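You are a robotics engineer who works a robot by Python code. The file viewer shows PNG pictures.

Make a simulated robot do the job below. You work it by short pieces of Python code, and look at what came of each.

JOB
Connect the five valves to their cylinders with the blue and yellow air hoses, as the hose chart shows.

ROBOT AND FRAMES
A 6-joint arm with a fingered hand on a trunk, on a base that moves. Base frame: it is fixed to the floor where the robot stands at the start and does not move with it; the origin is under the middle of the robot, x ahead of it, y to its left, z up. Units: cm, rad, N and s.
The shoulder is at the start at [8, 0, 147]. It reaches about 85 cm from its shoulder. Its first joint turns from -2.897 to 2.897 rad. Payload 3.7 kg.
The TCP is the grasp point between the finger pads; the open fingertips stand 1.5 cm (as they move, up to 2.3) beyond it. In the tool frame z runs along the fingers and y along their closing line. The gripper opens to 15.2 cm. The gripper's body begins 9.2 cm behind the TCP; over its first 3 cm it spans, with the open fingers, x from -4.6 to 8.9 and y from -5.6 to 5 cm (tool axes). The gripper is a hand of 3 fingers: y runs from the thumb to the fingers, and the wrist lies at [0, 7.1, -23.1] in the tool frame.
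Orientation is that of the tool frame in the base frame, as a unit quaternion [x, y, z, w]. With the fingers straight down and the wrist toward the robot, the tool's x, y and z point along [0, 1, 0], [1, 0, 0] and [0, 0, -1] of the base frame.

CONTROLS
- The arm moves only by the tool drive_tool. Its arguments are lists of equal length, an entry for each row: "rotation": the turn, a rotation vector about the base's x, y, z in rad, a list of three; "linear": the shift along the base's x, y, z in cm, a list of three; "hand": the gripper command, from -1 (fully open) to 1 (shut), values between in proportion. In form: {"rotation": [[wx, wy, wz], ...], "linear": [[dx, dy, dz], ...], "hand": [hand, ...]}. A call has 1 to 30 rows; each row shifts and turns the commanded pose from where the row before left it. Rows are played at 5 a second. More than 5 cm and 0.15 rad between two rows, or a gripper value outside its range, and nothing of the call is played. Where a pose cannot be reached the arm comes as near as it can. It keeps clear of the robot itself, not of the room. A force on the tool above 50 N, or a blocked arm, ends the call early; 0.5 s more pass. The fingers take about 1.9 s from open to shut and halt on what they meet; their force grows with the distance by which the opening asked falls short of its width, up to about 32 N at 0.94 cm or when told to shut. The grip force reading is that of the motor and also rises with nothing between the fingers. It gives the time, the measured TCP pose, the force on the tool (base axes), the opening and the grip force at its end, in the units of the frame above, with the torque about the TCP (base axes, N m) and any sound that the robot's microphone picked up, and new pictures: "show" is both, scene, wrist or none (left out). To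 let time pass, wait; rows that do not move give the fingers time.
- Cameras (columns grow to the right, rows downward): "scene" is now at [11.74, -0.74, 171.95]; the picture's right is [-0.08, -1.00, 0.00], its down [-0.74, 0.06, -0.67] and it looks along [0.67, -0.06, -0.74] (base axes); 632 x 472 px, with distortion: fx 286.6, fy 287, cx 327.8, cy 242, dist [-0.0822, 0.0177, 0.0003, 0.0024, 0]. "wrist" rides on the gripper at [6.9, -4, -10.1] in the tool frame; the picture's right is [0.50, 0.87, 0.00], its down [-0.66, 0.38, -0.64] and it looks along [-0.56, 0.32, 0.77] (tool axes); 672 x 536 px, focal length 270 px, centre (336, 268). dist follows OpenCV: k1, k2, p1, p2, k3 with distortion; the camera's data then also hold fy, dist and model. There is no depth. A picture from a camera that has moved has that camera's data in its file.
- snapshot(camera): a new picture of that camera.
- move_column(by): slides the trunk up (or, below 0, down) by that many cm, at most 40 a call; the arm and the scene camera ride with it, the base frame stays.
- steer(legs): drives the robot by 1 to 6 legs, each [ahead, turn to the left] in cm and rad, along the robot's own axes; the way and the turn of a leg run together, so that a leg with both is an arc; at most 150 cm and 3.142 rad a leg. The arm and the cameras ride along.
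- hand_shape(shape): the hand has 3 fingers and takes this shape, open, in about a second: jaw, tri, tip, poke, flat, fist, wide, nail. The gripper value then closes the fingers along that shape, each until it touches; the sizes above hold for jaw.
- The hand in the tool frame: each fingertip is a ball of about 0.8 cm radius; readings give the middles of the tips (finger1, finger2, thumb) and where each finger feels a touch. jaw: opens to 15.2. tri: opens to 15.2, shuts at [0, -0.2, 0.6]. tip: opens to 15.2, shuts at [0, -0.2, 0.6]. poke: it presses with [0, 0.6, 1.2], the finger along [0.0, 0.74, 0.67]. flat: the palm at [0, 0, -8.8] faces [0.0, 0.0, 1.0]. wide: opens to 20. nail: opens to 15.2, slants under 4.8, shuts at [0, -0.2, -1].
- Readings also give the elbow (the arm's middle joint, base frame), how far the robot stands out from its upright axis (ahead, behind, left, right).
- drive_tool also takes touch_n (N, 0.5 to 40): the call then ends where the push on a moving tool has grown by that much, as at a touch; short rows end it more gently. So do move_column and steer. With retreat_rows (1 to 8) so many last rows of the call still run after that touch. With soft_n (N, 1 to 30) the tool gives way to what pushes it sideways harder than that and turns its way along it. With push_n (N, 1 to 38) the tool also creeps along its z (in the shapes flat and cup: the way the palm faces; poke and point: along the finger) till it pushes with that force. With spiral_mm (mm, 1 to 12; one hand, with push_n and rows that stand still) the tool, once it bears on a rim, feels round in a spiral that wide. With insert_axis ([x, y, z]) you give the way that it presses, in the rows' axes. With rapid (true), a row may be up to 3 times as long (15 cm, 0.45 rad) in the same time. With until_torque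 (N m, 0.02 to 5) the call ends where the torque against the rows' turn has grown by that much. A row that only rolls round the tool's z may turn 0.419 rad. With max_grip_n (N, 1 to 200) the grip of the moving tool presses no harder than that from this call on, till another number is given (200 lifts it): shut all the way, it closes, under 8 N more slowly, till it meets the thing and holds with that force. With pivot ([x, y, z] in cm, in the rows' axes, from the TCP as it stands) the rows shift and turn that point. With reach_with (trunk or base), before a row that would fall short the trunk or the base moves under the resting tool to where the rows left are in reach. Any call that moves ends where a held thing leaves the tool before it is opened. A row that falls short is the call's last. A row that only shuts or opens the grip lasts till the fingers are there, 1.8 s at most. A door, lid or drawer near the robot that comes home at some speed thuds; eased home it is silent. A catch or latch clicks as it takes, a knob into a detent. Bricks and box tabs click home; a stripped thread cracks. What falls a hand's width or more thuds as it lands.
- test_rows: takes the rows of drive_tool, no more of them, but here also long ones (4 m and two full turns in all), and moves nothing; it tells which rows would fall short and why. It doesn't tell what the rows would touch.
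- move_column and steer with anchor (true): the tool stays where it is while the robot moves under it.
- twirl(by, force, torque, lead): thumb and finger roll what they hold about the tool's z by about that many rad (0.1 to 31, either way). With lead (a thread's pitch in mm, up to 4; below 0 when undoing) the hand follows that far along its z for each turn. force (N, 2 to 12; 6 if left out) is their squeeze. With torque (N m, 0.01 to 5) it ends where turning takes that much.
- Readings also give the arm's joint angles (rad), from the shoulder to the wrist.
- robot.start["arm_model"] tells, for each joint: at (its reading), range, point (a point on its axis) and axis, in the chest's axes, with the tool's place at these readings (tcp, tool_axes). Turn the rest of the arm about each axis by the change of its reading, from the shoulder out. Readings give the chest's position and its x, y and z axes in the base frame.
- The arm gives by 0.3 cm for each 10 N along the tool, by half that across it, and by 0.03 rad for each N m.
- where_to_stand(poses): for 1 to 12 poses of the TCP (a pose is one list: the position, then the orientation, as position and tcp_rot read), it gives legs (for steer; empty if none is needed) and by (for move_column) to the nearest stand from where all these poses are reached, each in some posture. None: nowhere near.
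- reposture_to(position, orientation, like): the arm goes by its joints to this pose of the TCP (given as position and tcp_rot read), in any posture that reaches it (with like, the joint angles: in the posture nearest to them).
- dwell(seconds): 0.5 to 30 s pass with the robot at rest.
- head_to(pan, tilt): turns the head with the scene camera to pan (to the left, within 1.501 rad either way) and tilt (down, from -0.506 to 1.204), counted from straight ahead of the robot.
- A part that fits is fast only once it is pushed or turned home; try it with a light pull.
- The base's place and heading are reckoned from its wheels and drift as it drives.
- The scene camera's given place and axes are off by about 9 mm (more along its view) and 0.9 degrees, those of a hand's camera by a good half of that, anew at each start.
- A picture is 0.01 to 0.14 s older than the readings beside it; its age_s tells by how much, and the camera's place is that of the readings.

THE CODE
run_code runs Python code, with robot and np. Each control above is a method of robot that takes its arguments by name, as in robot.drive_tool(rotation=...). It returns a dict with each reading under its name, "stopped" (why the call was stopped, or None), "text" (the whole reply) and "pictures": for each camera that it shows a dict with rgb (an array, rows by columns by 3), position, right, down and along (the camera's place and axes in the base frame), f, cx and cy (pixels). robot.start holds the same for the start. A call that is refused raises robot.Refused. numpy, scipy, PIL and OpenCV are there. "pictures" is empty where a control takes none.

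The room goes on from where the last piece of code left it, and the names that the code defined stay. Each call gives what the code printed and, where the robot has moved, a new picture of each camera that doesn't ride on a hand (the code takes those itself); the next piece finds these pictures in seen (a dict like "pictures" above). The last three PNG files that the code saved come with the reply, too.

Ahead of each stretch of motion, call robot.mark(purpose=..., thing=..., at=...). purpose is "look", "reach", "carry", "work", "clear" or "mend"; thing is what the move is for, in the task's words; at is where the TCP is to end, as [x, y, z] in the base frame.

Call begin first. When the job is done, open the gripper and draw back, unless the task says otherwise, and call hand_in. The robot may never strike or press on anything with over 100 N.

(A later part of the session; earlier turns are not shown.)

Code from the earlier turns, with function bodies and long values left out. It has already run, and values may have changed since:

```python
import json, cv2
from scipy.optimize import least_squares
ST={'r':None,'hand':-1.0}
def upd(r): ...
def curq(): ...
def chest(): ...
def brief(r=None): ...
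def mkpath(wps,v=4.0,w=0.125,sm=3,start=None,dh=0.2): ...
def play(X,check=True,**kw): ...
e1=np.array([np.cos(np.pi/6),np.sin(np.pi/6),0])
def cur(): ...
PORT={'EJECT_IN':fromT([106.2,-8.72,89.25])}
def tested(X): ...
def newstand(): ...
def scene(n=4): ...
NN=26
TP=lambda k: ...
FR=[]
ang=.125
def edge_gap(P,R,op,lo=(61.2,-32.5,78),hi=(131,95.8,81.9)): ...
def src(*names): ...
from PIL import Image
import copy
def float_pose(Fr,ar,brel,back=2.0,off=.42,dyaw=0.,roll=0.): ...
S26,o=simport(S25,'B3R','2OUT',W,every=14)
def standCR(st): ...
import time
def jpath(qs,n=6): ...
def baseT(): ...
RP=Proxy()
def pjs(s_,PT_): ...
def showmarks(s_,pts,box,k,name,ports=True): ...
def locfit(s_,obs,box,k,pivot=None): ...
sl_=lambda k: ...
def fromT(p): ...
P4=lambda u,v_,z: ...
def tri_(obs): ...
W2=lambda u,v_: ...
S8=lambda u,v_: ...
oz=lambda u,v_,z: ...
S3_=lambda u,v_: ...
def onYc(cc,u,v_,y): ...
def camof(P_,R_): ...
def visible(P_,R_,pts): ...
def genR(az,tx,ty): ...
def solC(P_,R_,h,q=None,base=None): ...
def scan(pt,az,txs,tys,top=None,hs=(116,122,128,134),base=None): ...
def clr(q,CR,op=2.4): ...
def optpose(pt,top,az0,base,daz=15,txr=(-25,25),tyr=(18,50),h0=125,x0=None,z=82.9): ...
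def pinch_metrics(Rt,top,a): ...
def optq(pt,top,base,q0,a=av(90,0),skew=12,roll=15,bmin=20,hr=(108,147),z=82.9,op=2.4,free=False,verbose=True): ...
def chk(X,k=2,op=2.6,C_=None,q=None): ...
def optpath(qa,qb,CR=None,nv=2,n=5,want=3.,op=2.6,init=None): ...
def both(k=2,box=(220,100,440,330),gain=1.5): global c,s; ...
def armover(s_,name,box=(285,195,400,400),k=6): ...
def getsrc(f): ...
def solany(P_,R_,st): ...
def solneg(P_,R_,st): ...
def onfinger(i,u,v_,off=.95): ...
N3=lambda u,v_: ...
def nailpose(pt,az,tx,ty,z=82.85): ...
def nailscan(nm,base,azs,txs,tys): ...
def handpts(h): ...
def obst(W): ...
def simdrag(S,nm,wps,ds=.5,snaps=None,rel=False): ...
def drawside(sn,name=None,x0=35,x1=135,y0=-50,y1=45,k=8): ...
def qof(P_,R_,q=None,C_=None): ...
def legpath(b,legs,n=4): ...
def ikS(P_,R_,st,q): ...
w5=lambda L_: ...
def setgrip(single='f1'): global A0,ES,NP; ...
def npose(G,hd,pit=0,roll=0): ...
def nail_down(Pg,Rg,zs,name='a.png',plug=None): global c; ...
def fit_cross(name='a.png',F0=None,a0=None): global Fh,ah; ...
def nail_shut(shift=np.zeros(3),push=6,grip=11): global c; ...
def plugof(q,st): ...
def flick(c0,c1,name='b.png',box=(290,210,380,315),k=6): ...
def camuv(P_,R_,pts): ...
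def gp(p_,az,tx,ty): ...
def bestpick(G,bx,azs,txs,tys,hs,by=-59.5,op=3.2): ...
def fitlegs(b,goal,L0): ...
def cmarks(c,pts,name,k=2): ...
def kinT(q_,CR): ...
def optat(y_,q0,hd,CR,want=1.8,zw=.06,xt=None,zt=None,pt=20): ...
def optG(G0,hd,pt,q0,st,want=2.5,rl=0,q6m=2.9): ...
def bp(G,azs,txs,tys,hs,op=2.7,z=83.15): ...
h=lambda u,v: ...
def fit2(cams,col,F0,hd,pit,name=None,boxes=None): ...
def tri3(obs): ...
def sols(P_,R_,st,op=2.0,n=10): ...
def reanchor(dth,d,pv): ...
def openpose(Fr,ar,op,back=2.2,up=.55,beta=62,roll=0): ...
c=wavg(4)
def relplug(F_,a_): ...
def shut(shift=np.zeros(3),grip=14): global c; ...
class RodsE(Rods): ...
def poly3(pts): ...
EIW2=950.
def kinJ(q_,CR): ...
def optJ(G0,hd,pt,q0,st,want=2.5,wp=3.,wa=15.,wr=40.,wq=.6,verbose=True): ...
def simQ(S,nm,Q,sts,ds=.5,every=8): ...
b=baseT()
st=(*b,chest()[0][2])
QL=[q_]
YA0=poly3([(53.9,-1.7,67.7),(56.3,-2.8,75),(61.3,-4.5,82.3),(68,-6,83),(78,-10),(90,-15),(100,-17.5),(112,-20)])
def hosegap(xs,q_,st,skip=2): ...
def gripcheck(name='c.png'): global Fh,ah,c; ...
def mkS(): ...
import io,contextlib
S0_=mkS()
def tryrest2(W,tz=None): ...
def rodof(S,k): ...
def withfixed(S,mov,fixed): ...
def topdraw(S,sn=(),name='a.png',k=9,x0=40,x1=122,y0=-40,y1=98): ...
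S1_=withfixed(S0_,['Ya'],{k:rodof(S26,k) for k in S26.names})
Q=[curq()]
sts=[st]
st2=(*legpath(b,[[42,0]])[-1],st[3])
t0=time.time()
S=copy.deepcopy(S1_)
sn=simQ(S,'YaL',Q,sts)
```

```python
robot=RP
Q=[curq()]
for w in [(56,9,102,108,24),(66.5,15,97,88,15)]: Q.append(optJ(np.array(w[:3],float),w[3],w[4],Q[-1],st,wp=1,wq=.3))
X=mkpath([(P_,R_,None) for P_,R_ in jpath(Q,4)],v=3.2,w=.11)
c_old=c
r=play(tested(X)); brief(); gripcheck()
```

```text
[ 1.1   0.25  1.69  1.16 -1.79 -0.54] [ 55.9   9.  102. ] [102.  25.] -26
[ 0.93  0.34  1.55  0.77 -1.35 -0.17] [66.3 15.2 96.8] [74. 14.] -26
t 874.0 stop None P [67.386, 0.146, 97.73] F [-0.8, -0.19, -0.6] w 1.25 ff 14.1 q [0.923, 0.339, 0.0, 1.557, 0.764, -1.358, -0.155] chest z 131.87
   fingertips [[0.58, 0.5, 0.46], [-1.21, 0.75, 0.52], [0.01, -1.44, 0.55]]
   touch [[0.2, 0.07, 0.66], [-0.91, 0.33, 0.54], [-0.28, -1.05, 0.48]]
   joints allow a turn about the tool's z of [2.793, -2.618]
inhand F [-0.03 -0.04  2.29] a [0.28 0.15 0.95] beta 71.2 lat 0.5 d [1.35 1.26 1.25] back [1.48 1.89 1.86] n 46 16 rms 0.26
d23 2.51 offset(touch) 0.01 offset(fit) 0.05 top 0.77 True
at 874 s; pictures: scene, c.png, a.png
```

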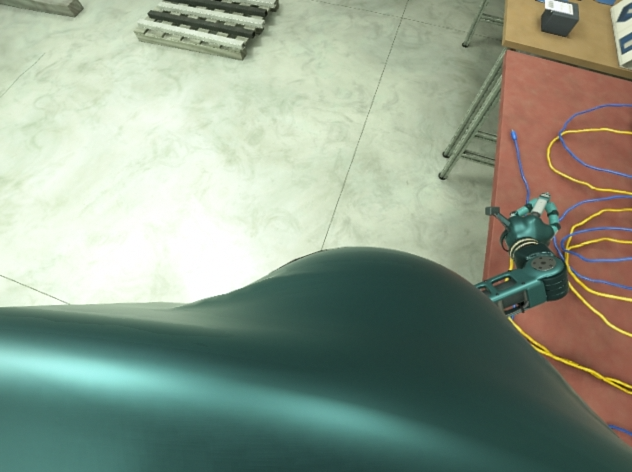

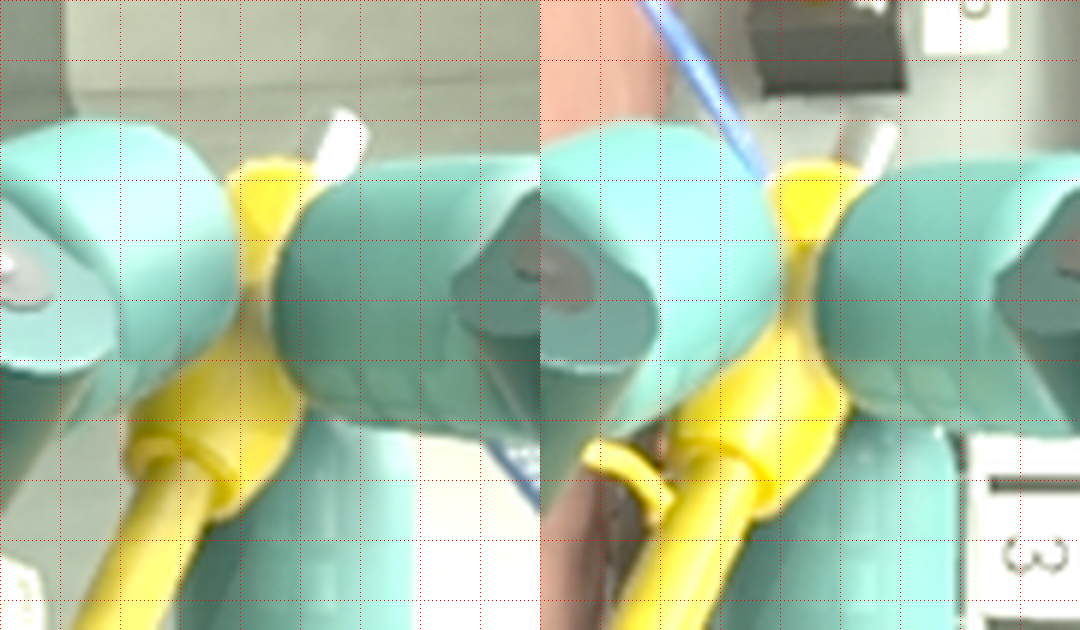

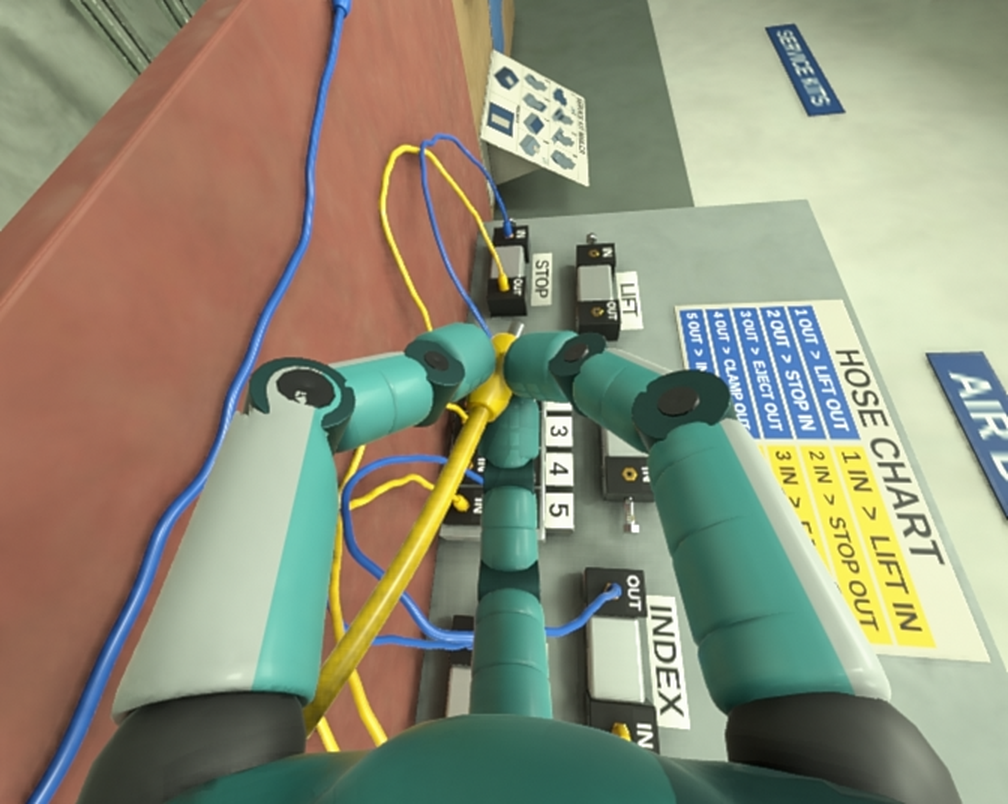

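```python
robot=RP
c_old=c
r=upd(robot.steer(legs=[[57,0]])); newstand(); brief(); print(baseT()); gripcheck()
s=scene(4); Image.fromarray(s['rgb']).crop((400,60,632,440)).resize((696,1140),Image.LANCZOS).save('b.png')
```

```text
t 877.9 stop None P [81.353, 54.481, 97.72] F [-0.01, -1.2, 0.0] w 1.24 ff 14.0 q [0.923, 0.339, 0.0, 1.555, 0.766, -1.356, -0.159] chest z 131.78
   fingertips [[0.58, 0.5, 0.46], [-1.21, 0.75, 0.52], [0.01, -1.44, 0.55]]
   touch [[0.08, -0.02, 0.74], [-0.9, 0.31, 0.57], [-0.32, -1.01, 0.48]]
[28.62 17.78 89.13]
inhand F [-0.06  0.    2.37] a [0.25 0.15 0.96] beta 73.2 lat -0.4 d [1.33 1.24 1.27] back [1.6  1.94 1.94] n 38 15 rms 0.62
d23 2.51 offset(touch) -0.01 offset(fit) 0.09 top 0.77 True
at 878 s; pictures: scene, c.png, a.png, b.png
```

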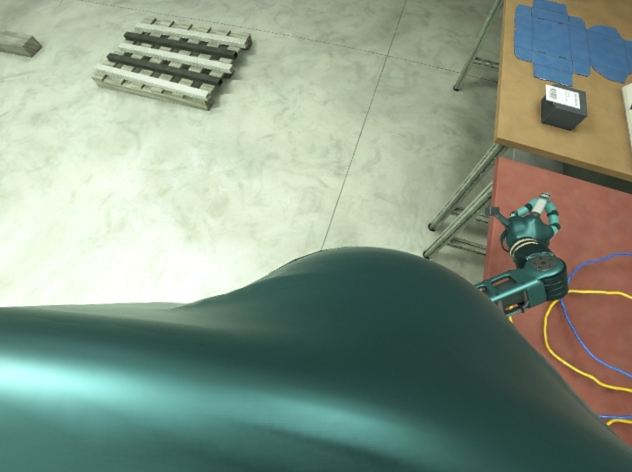

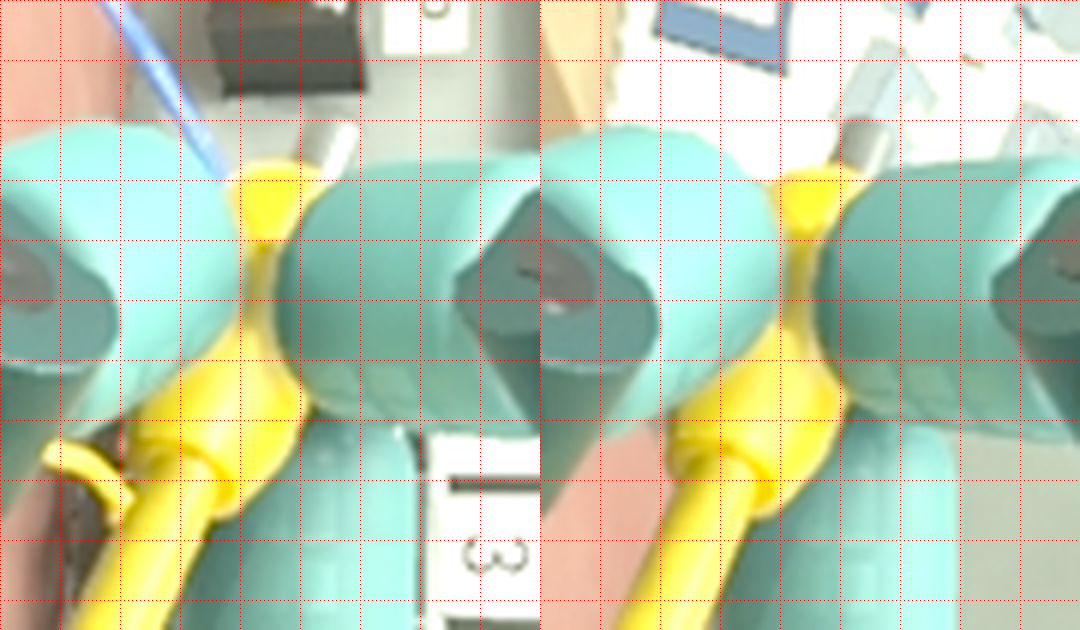

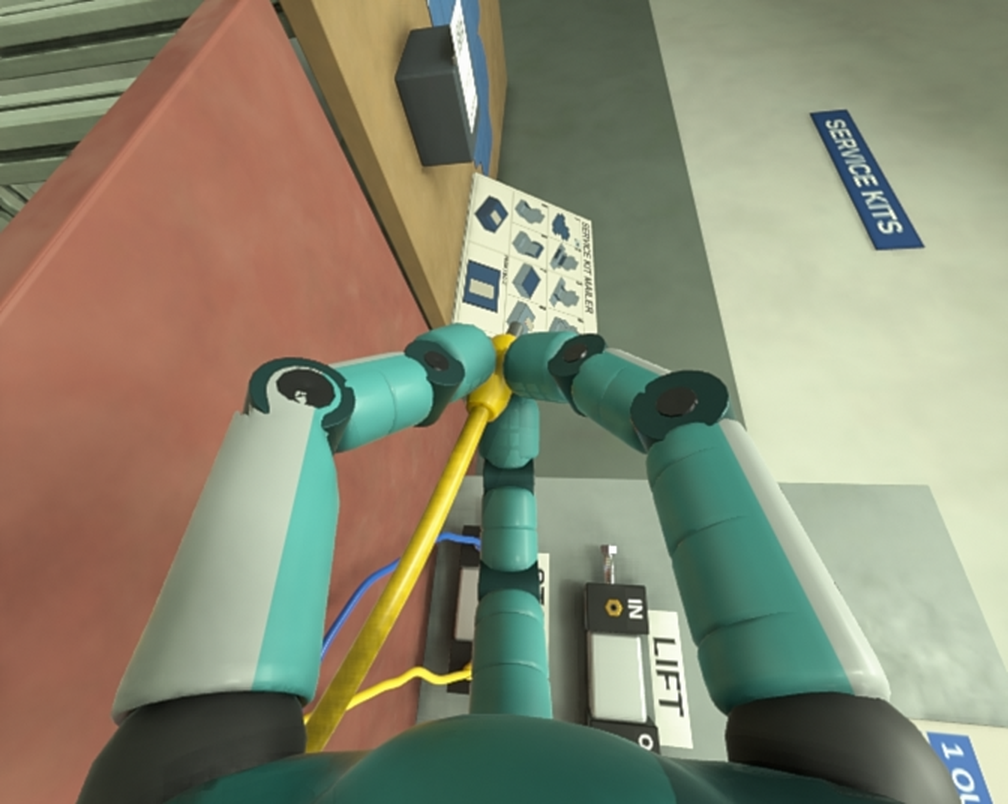

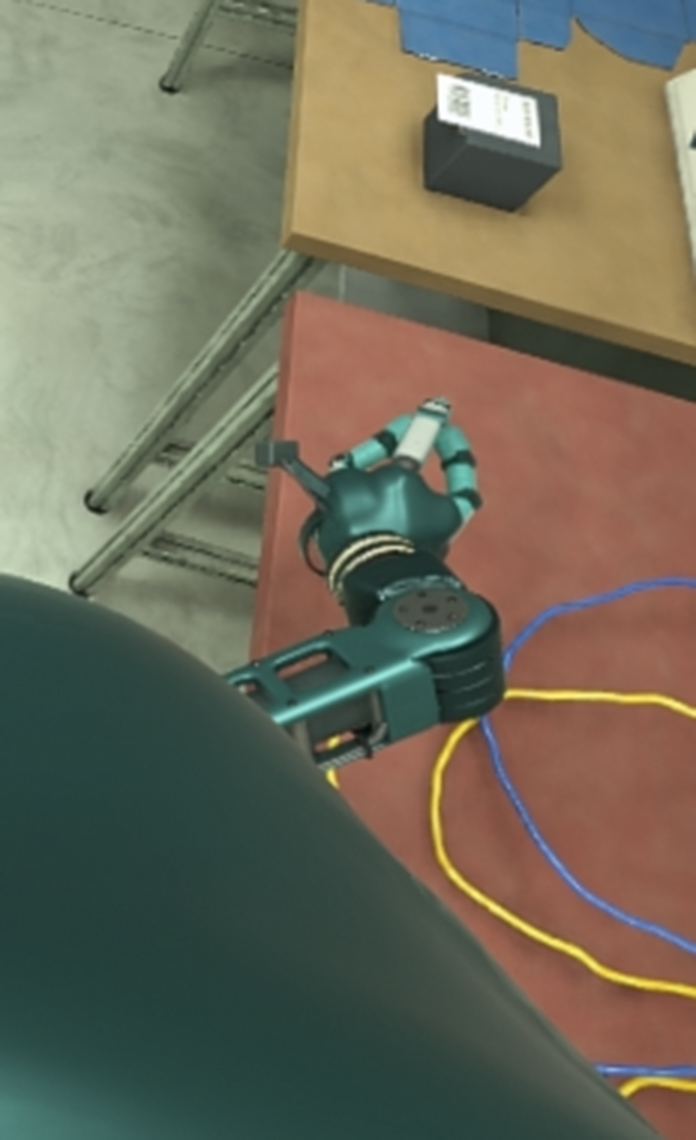

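```python
robot=RP
b=baseT()
f=lambda v:np.r_[legpath(b,[[v[0],v[1]],[v[2],-np.radians(b[2])-v[1]]])[-1][:2]-[46.5,23],(v[1]+1.3)*3]
v=least_squares(f,[6,-1.3,14]).x; L=[[round(float(v[0]),2),round(float(v[1]),4)],[round(float(v[2]),2),round(float(-np.radians(b[2])-v[1]),4)]]; print(L)
qq_=curq(); P,R=cur()
for bb in legpath(b,L,3):
    o=ikS(P,R,(*bb,chest()[0][2]),qq_); qq_=o[0]; print(bb.round(1),o,round(clr(qq_,standCR((*bb,chest()[0][2])))['arm-table'],1)); assert o[1]<.1
```

```text
[[4.44, -1.3], [15.49, -0.2556]]
[29.  19.2 64.3] (array([ 0.45,  0.24,  1.71,  0.74, -1.37, -0.1 ]), np.float64(0.0), 'arm-table', np.float64(15.3)) 15.3
[29.9 20.4 39.5] (array([-0.07,  0.18,  1.79,  0.69, -1.34, -0.02]), np.float64(0.0), 'arm-table', np.float64(15.3)) 15.3
[31.2 21.  14.6] (array([-0.61,  0.17,  1.8 ,  0.63, -1.28,  0.06]), np.float64(0.0), 'arm-table', np.float64(15.3)) 15.3
[36.2 22.1  9.8] (array([-0.81,  0.07,  1.93,  0.55, -1.24,  0.17]), np.float64(0.0), 'arm-table', np.float64(13.5)) 13.5
[41.3 22.8  4.9] (array([-1.05,  0.  ,  2.01,  0.44, -1.19,  0.31]), np.float64(0.0), 'arm-table', np.float64(11.9)) 11.9
[46.5 23.   0. ] (array([-1.31, -0.04,  2.06,  0.29, -1.14,  0.48]), np.float64(0.0), 'arm-table', np.float64(11.0)) 11.0
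at 878 s; pictures: none, as the robot has not moved
```

```python
robot=RP
import time
robot=RP
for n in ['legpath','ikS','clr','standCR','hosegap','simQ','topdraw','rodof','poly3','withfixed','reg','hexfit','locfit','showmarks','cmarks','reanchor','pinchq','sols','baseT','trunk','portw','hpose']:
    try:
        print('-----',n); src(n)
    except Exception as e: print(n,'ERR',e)
c_old=c; gripcheck(); both()
```

```text
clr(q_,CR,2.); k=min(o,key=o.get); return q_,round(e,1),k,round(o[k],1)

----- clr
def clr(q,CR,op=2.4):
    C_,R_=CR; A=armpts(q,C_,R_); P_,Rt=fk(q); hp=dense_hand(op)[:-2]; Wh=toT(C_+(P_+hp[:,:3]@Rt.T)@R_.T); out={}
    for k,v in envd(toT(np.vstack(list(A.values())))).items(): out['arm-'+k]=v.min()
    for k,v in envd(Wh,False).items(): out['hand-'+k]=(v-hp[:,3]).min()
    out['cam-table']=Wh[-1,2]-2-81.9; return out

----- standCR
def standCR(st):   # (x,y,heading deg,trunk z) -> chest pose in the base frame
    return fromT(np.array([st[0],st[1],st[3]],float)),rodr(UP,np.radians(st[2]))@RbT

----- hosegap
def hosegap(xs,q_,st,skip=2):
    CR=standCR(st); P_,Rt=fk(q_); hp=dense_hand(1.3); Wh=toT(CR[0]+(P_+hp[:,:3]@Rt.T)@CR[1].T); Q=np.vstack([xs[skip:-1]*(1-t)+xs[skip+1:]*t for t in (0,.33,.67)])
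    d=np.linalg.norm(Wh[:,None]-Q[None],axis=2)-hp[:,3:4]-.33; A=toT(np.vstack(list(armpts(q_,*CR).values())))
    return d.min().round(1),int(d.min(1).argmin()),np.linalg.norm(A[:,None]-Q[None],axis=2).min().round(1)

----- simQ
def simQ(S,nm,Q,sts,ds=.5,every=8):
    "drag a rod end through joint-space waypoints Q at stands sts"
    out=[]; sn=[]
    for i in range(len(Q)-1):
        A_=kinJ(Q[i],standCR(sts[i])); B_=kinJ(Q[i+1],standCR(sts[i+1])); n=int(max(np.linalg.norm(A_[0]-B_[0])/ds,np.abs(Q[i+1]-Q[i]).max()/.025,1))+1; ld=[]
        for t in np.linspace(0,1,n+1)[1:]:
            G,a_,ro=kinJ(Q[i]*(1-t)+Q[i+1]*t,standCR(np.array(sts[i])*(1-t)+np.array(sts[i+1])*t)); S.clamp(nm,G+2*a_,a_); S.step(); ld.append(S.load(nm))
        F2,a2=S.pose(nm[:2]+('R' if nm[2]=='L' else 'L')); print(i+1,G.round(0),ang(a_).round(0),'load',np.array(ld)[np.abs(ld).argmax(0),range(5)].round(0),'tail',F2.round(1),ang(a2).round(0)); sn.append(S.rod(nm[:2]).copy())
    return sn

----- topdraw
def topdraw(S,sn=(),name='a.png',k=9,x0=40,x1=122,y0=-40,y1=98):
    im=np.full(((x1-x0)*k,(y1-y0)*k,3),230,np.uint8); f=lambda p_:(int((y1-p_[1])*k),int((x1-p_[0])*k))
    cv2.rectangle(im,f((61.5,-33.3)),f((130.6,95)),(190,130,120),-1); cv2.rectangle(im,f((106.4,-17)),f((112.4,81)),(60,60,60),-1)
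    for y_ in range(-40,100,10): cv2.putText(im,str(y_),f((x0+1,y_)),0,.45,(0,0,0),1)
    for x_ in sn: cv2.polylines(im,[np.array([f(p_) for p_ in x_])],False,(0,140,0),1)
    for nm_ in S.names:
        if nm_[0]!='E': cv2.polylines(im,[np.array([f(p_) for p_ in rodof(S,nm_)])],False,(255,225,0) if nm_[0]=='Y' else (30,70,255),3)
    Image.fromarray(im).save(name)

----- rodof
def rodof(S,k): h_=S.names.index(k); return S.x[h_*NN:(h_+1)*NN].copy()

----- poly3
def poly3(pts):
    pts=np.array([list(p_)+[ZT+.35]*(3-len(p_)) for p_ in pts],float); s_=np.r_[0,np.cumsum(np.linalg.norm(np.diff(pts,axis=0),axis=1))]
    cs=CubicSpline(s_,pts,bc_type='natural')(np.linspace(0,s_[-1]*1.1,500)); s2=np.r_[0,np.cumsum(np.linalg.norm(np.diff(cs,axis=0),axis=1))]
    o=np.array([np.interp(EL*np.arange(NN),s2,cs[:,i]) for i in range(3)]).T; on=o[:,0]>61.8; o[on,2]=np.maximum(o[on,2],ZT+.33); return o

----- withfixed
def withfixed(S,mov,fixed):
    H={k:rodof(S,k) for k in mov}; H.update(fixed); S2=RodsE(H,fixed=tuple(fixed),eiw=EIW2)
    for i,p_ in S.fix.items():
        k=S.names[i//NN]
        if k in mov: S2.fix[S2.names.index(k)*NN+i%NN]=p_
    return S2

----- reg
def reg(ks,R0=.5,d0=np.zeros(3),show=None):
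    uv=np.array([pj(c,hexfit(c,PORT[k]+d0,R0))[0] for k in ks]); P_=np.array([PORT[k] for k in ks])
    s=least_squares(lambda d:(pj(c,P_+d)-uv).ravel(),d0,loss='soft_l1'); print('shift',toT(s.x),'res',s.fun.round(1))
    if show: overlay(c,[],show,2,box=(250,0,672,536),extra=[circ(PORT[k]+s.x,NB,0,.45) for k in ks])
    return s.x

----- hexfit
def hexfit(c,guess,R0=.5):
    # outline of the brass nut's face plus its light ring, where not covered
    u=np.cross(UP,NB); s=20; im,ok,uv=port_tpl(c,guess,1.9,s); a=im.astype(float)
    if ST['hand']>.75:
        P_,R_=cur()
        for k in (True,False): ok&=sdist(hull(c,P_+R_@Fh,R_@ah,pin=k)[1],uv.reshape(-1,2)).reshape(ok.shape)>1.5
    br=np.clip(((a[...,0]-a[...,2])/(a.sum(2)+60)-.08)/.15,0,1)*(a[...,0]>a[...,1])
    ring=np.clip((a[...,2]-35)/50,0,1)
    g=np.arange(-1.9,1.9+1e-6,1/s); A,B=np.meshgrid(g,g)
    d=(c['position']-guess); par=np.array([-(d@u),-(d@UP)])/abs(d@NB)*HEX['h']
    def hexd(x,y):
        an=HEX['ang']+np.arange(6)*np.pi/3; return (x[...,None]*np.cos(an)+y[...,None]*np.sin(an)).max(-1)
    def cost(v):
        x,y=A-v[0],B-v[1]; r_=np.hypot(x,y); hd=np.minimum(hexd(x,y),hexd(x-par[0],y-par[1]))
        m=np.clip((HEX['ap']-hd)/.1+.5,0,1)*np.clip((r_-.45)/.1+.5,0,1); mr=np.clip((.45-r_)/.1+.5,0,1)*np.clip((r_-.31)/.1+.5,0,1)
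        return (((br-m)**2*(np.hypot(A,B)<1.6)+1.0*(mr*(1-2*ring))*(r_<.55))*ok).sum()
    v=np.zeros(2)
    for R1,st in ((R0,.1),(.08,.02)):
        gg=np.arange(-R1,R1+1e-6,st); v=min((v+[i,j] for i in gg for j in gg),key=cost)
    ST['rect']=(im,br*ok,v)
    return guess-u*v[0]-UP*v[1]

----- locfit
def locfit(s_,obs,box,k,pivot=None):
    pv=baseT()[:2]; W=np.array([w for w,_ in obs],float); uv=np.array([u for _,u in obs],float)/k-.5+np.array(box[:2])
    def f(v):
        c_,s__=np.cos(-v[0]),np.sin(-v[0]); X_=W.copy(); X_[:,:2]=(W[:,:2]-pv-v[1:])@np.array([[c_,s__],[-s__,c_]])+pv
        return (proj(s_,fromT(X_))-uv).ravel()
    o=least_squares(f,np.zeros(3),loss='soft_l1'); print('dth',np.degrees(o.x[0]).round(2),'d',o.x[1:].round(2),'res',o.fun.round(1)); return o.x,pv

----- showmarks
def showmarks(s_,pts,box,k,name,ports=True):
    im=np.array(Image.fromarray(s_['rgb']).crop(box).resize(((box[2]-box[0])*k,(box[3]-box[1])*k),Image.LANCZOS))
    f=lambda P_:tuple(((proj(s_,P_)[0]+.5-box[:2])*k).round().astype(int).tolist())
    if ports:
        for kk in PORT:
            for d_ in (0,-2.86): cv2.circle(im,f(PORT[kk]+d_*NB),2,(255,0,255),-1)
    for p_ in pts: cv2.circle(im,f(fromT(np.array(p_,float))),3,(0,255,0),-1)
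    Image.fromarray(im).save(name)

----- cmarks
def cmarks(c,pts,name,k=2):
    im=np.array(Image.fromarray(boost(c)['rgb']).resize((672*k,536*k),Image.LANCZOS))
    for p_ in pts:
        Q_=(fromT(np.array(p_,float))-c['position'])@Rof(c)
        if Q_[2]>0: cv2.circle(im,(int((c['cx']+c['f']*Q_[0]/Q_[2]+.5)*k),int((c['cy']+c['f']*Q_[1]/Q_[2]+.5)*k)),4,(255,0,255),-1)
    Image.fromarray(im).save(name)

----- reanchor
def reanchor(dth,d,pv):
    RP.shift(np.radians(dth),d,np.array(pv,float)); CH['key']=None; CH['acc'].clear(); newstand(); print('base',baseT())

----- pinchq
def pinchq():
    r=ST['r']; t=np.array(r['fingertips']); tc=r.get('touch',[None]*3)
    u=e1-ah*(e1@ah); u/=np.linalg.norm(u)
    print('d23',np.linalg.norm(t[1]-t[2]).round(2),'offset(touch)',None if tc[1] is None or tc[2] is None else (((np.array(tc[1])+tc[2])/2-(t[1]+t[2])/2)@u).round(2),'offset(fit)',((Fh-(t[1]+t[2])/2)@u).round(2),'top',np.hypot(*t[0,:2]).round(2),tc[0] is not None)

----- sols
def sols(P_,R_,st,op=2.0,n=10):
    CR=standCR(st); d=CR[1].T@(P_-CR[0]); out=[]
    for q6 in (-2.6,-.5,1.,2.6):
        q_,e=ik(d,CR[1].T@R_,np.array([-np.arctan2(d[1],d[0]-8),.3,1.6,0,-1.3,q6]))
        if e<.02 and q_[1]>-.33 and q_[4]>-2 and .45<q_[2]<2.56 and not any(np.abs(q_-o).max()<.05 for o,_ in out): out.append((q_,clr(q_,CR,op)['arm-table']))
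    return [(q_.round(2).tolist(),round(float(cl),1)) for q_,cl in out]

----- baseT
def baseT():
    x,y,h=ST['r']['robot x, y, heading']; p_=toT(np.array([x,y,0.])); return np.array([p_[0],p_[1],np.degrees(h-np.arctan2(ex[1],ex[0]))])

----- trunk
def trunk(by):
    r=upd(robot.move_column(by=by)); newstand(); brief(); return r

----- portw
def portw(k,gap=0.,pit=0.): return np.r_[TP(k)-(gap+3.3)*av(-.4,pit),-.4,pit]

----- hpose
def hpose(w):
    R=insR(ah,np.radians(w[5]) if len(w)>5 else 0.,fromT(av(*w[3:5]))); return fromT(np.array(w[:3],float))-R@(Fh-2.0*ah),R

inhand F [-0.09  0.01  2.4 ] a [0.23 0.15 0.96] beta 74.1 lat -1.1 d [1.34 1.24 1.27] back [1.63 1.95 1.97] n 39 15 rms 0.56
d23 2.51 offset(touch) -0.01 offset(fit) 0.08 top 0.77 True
at 878 s; pictures: c.png, a.png, b.png
```

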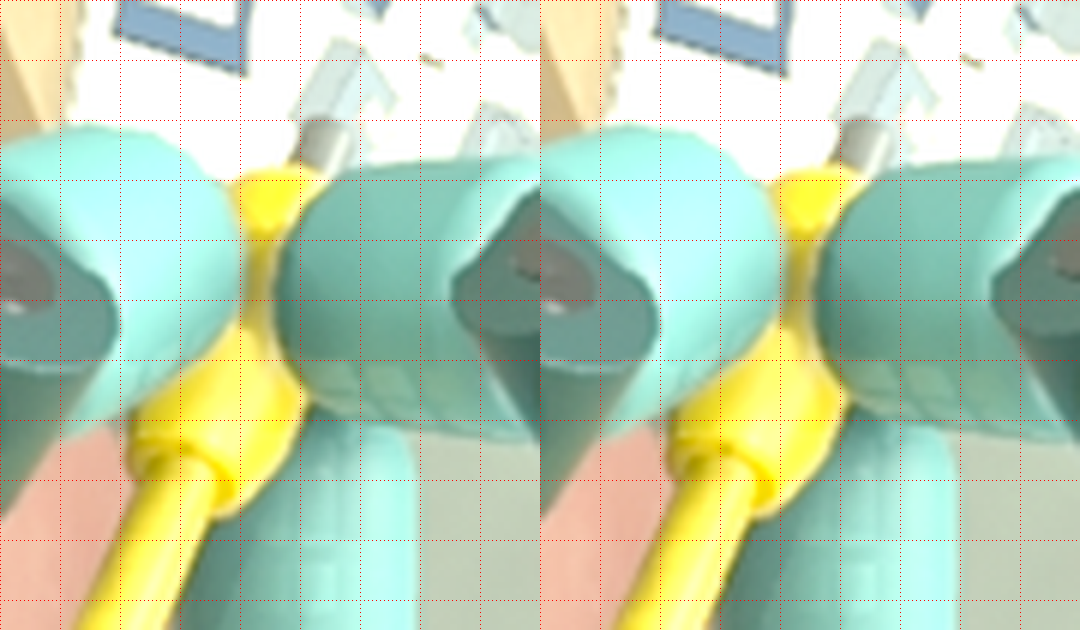

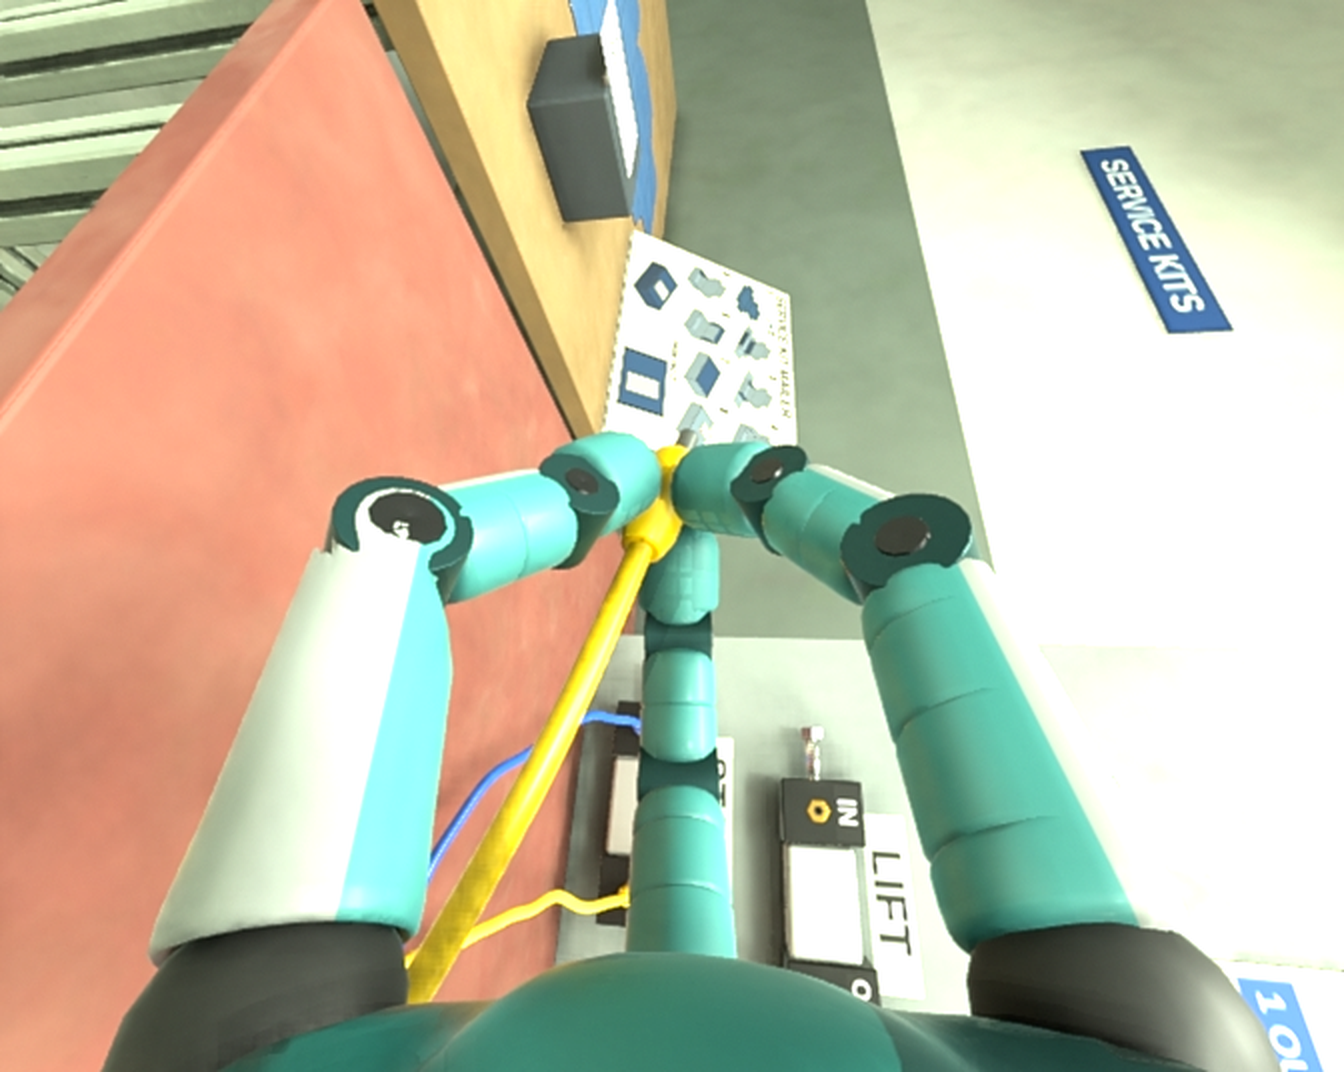

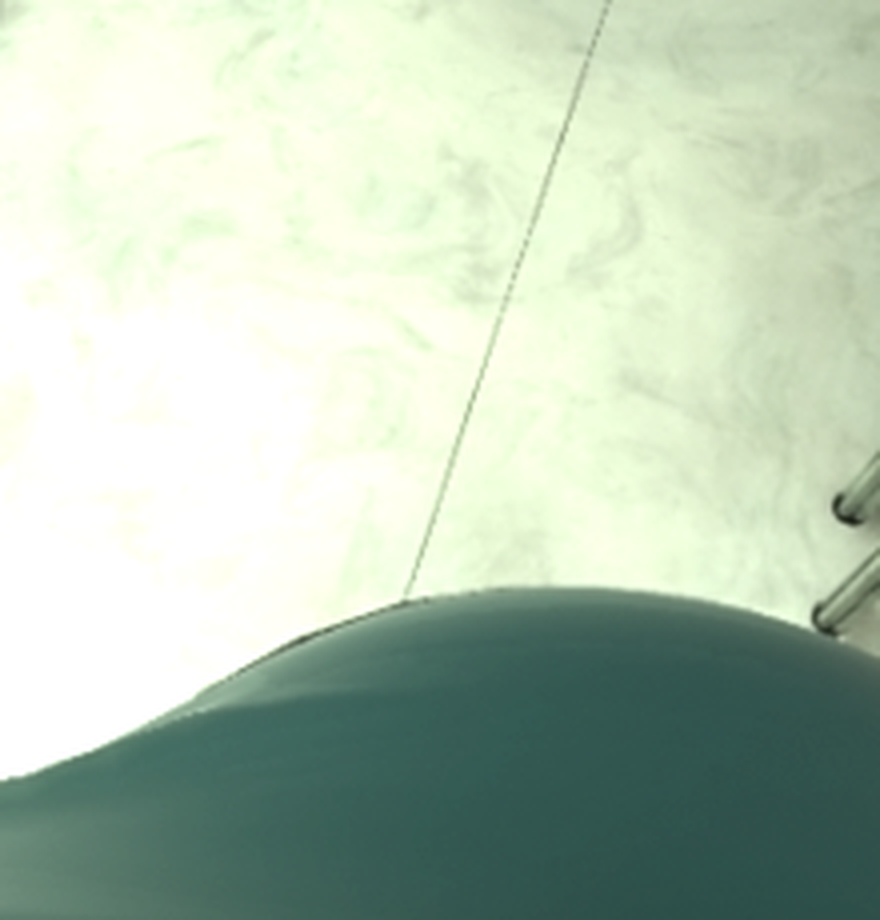

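```python
robot=RP
print(L, baseT(), chest()[0])
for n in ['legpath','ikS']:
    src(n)
print(ST['r']['text'][:1500])
```

```text
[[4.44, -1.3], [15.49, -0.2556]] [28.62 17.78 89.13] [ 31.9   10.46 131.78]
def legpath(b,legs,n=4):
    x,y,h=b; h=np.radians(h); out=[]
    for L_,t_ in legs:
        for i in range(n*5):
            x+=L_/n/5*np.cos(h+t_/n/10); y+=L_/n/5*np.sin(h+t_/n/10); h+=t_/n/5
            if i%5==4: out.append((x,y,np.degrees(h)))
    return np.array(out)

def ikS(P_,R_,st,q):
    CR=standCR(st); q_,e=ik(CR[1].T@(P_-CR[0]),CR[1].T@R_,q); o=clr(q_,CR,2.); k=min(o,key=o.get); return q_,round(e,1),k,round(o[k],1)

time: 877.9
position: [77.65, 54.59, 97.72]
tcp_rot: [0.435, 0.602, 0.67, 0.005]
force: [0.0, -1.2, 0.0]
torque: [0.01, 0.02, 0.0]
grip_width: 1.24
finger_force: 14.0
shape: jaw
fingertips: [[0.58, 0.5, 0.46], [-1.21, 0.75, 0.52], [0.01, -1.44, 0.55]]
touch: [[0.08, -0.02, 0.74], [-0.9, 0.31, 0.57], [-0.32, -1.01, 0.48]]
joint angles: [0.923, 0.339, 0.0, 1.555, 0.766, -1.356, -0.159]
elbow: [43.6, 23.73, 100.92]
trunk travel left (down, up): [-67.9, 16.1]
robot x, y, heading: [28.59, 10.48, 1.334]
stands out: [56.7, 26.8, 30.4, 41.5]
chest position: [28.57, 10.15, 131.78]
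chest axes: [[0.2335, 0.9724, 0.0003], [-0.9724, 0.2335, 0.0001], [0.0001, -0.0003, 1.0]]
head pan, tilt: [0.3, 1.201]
at 878 s; pictures: none, as the robot has not moved
```

```python
robot=RP
print(legpath(baseT(),L))
P,R=cur()
robot.mark(purpose="carry",thing="yellow hose for valve 1 IN",at=P.tolist())
r=upd(robot.steer(legs=L,anchor=True)); print(r['stopped']); newstand(); brief(); print(baseT())
r=upd(robot.head_to(pan=.12,tilt=1.0))
c_old=c; gripcheck(); s=scene(4)
Image.fromarray(s['rgb']).resize((1264,944),Image.LANCZOS).save('b.png')
```

```text
[[28.82 18.87 70.51]
 [29.35 19.84 51.89]
 [30.17 20.58 33.27]
 [31.18 21.03 14.64]
 [34.95 21.89 10.98]
 [38.77 22.51  7.32]
 [42.63 22.88  3.66]
 [46.5  23.    0.  ]]
None
t 893.0 stop None P [81.054, 54.664, 97.84] F [0.6, -0.21, -1.0] w 1.26 ff 14.7 q [-1.285, -0.044, 0.0, 2.066, 0.295, -1.141, 0.473] chest z 131.83
   fingertips [[0.61, 0.28, 0.45], [-1.21, 0.75, 0.52], [0.01, -1.44, 0.55]]
   touch [[0.08, 0.02, 0.67], [-0.94, 0.29, 0.49], [-0.29, -1.0, 0.45]]
[46.26 23.27  1.58]
inhand F [-0.14 -0.03  2.41] a [0.21 0.14 0.97] beta 75.1 lat -1.0 d [1.29 1.24 1.27] back [1.69 1.94 1.96] n 40 15 rms 0.64
d23 2.51 offset(touch) 0.01 offset(fit) 0.05 top 0.67 True
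at 894 s; pictures: scene, c.png, a.png, b.png
```

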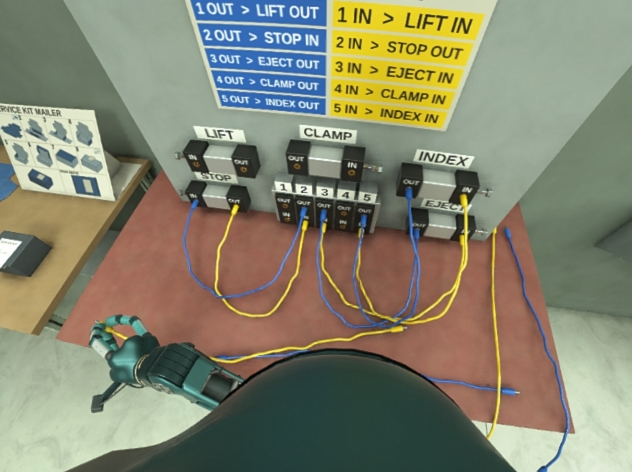

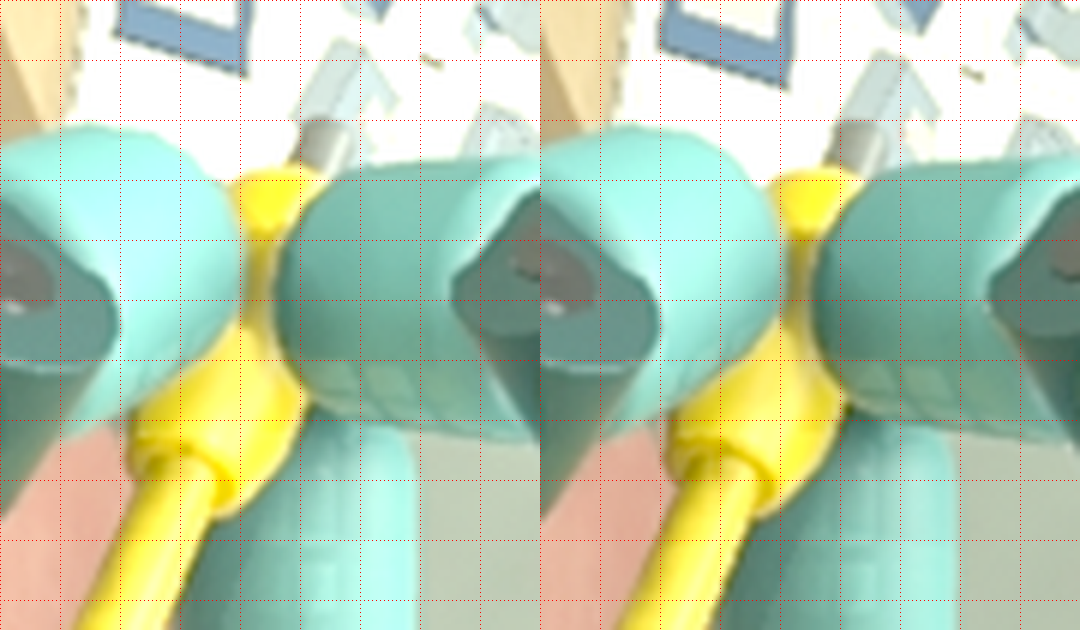

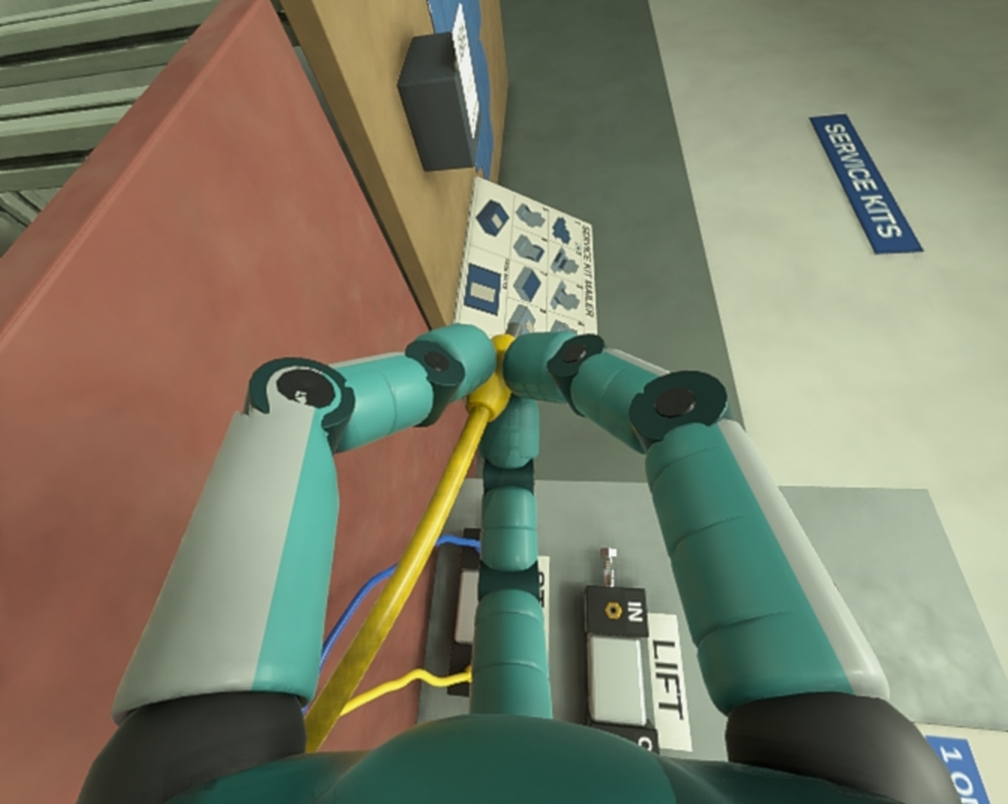

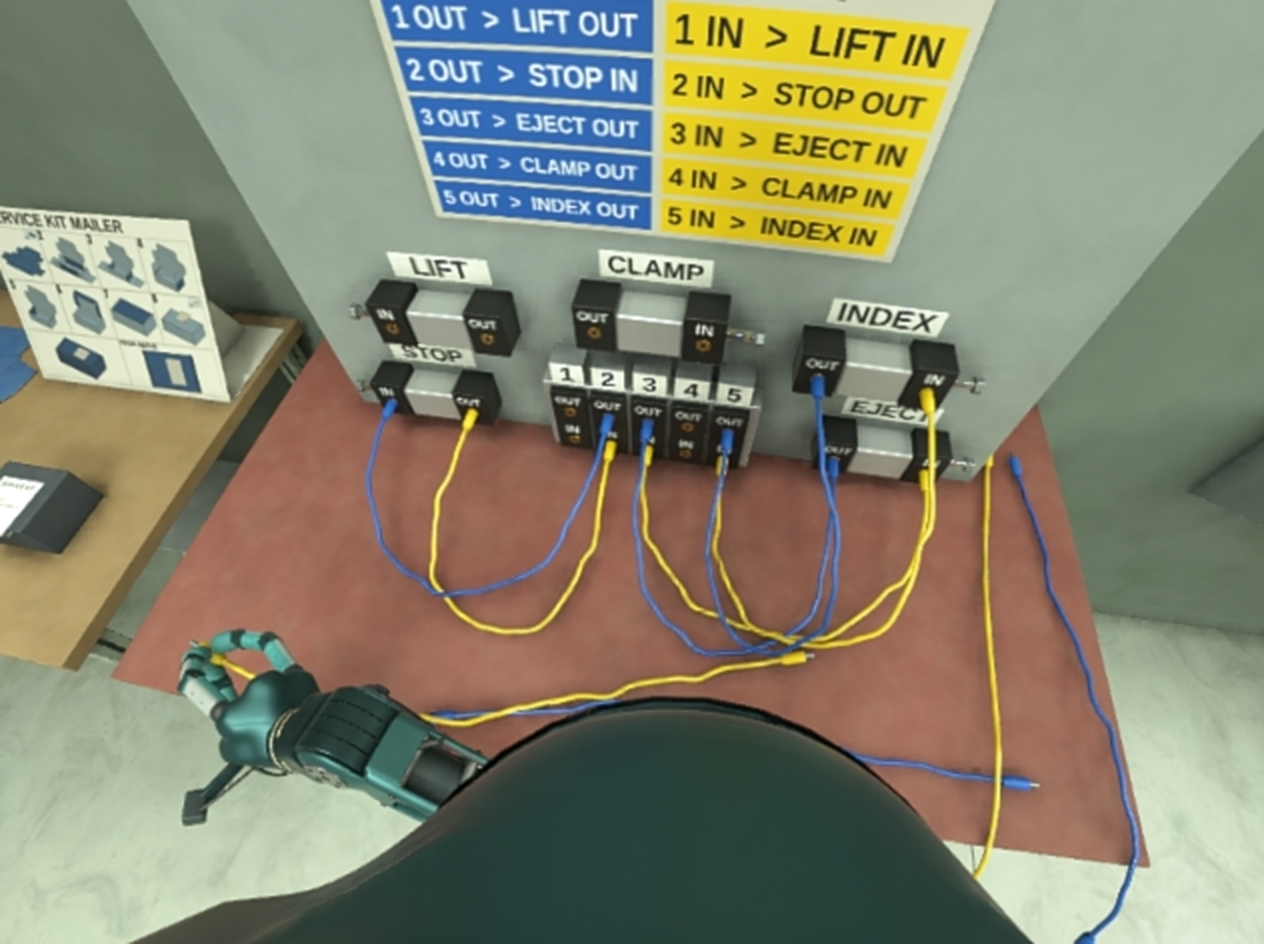

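```python
robot=RP
import types
robot=RP
robot=RP
s=scene(6)
showmarks(s,[(61.5,-33.3,81.9),(61.5,95.5,81.9)],(160,120,510,270),4,'a.png')
showmarks(s,[(61.5,-33.3,81.9),(61.5,95.5,81.9),(130.6,95.5,81.9)],(0,0,632,472),2,'b.png')
print({k:TP(k).round(2) for k in PORT})
```

```text
{'EJECT_IN': array([106.04,  -8.57,  89.22]), 'LIFT_IN': array([106.58,  63.79, 104.57]), 'LIFT_OUT': array([106.49,  50.87, 104.57]), 'STOP_IN': array([106.63,  69.73,  89.22]), 'STOP_OUT': array([106.53,  56.81,  89.22]), 'CLAMP_OUT': array([106.38,  37.19, 107.55]), 'CLAMP_IN': array([106.29,  24.27, 107.55]), 'INDEX_OUT': array([106.26,  10.3 , 104.69]), 'INDEX_IN': array([106.18,  -2.65, 104.69]), 'EJECT_OUT': array([106.14,   4.36,  89.22]), '1OUT': array([106.42,  42.05,  92.14]), '2OUT': array([106.38,  36.5 ,  92.14]), '3OUT': array([106.34,  30.95,  92.14]), '4OUT': array([106.3 ,  25.3 ,  92.14]), '5OUT': array([106.26,  19.68,  92.14]), '1IN': array([106.42,  42.05,  85.99]), '2IN': array([106.38,  36.5 ,  85.99]), '3IN': array([106.34,  30.95,  85.99]), '4IN': array([106.3 ,  25.3 ,  85.99]), '5IN': array([106.26,  19.68,  85.99])}
at 894 s; pictures: a.png, b.png
```

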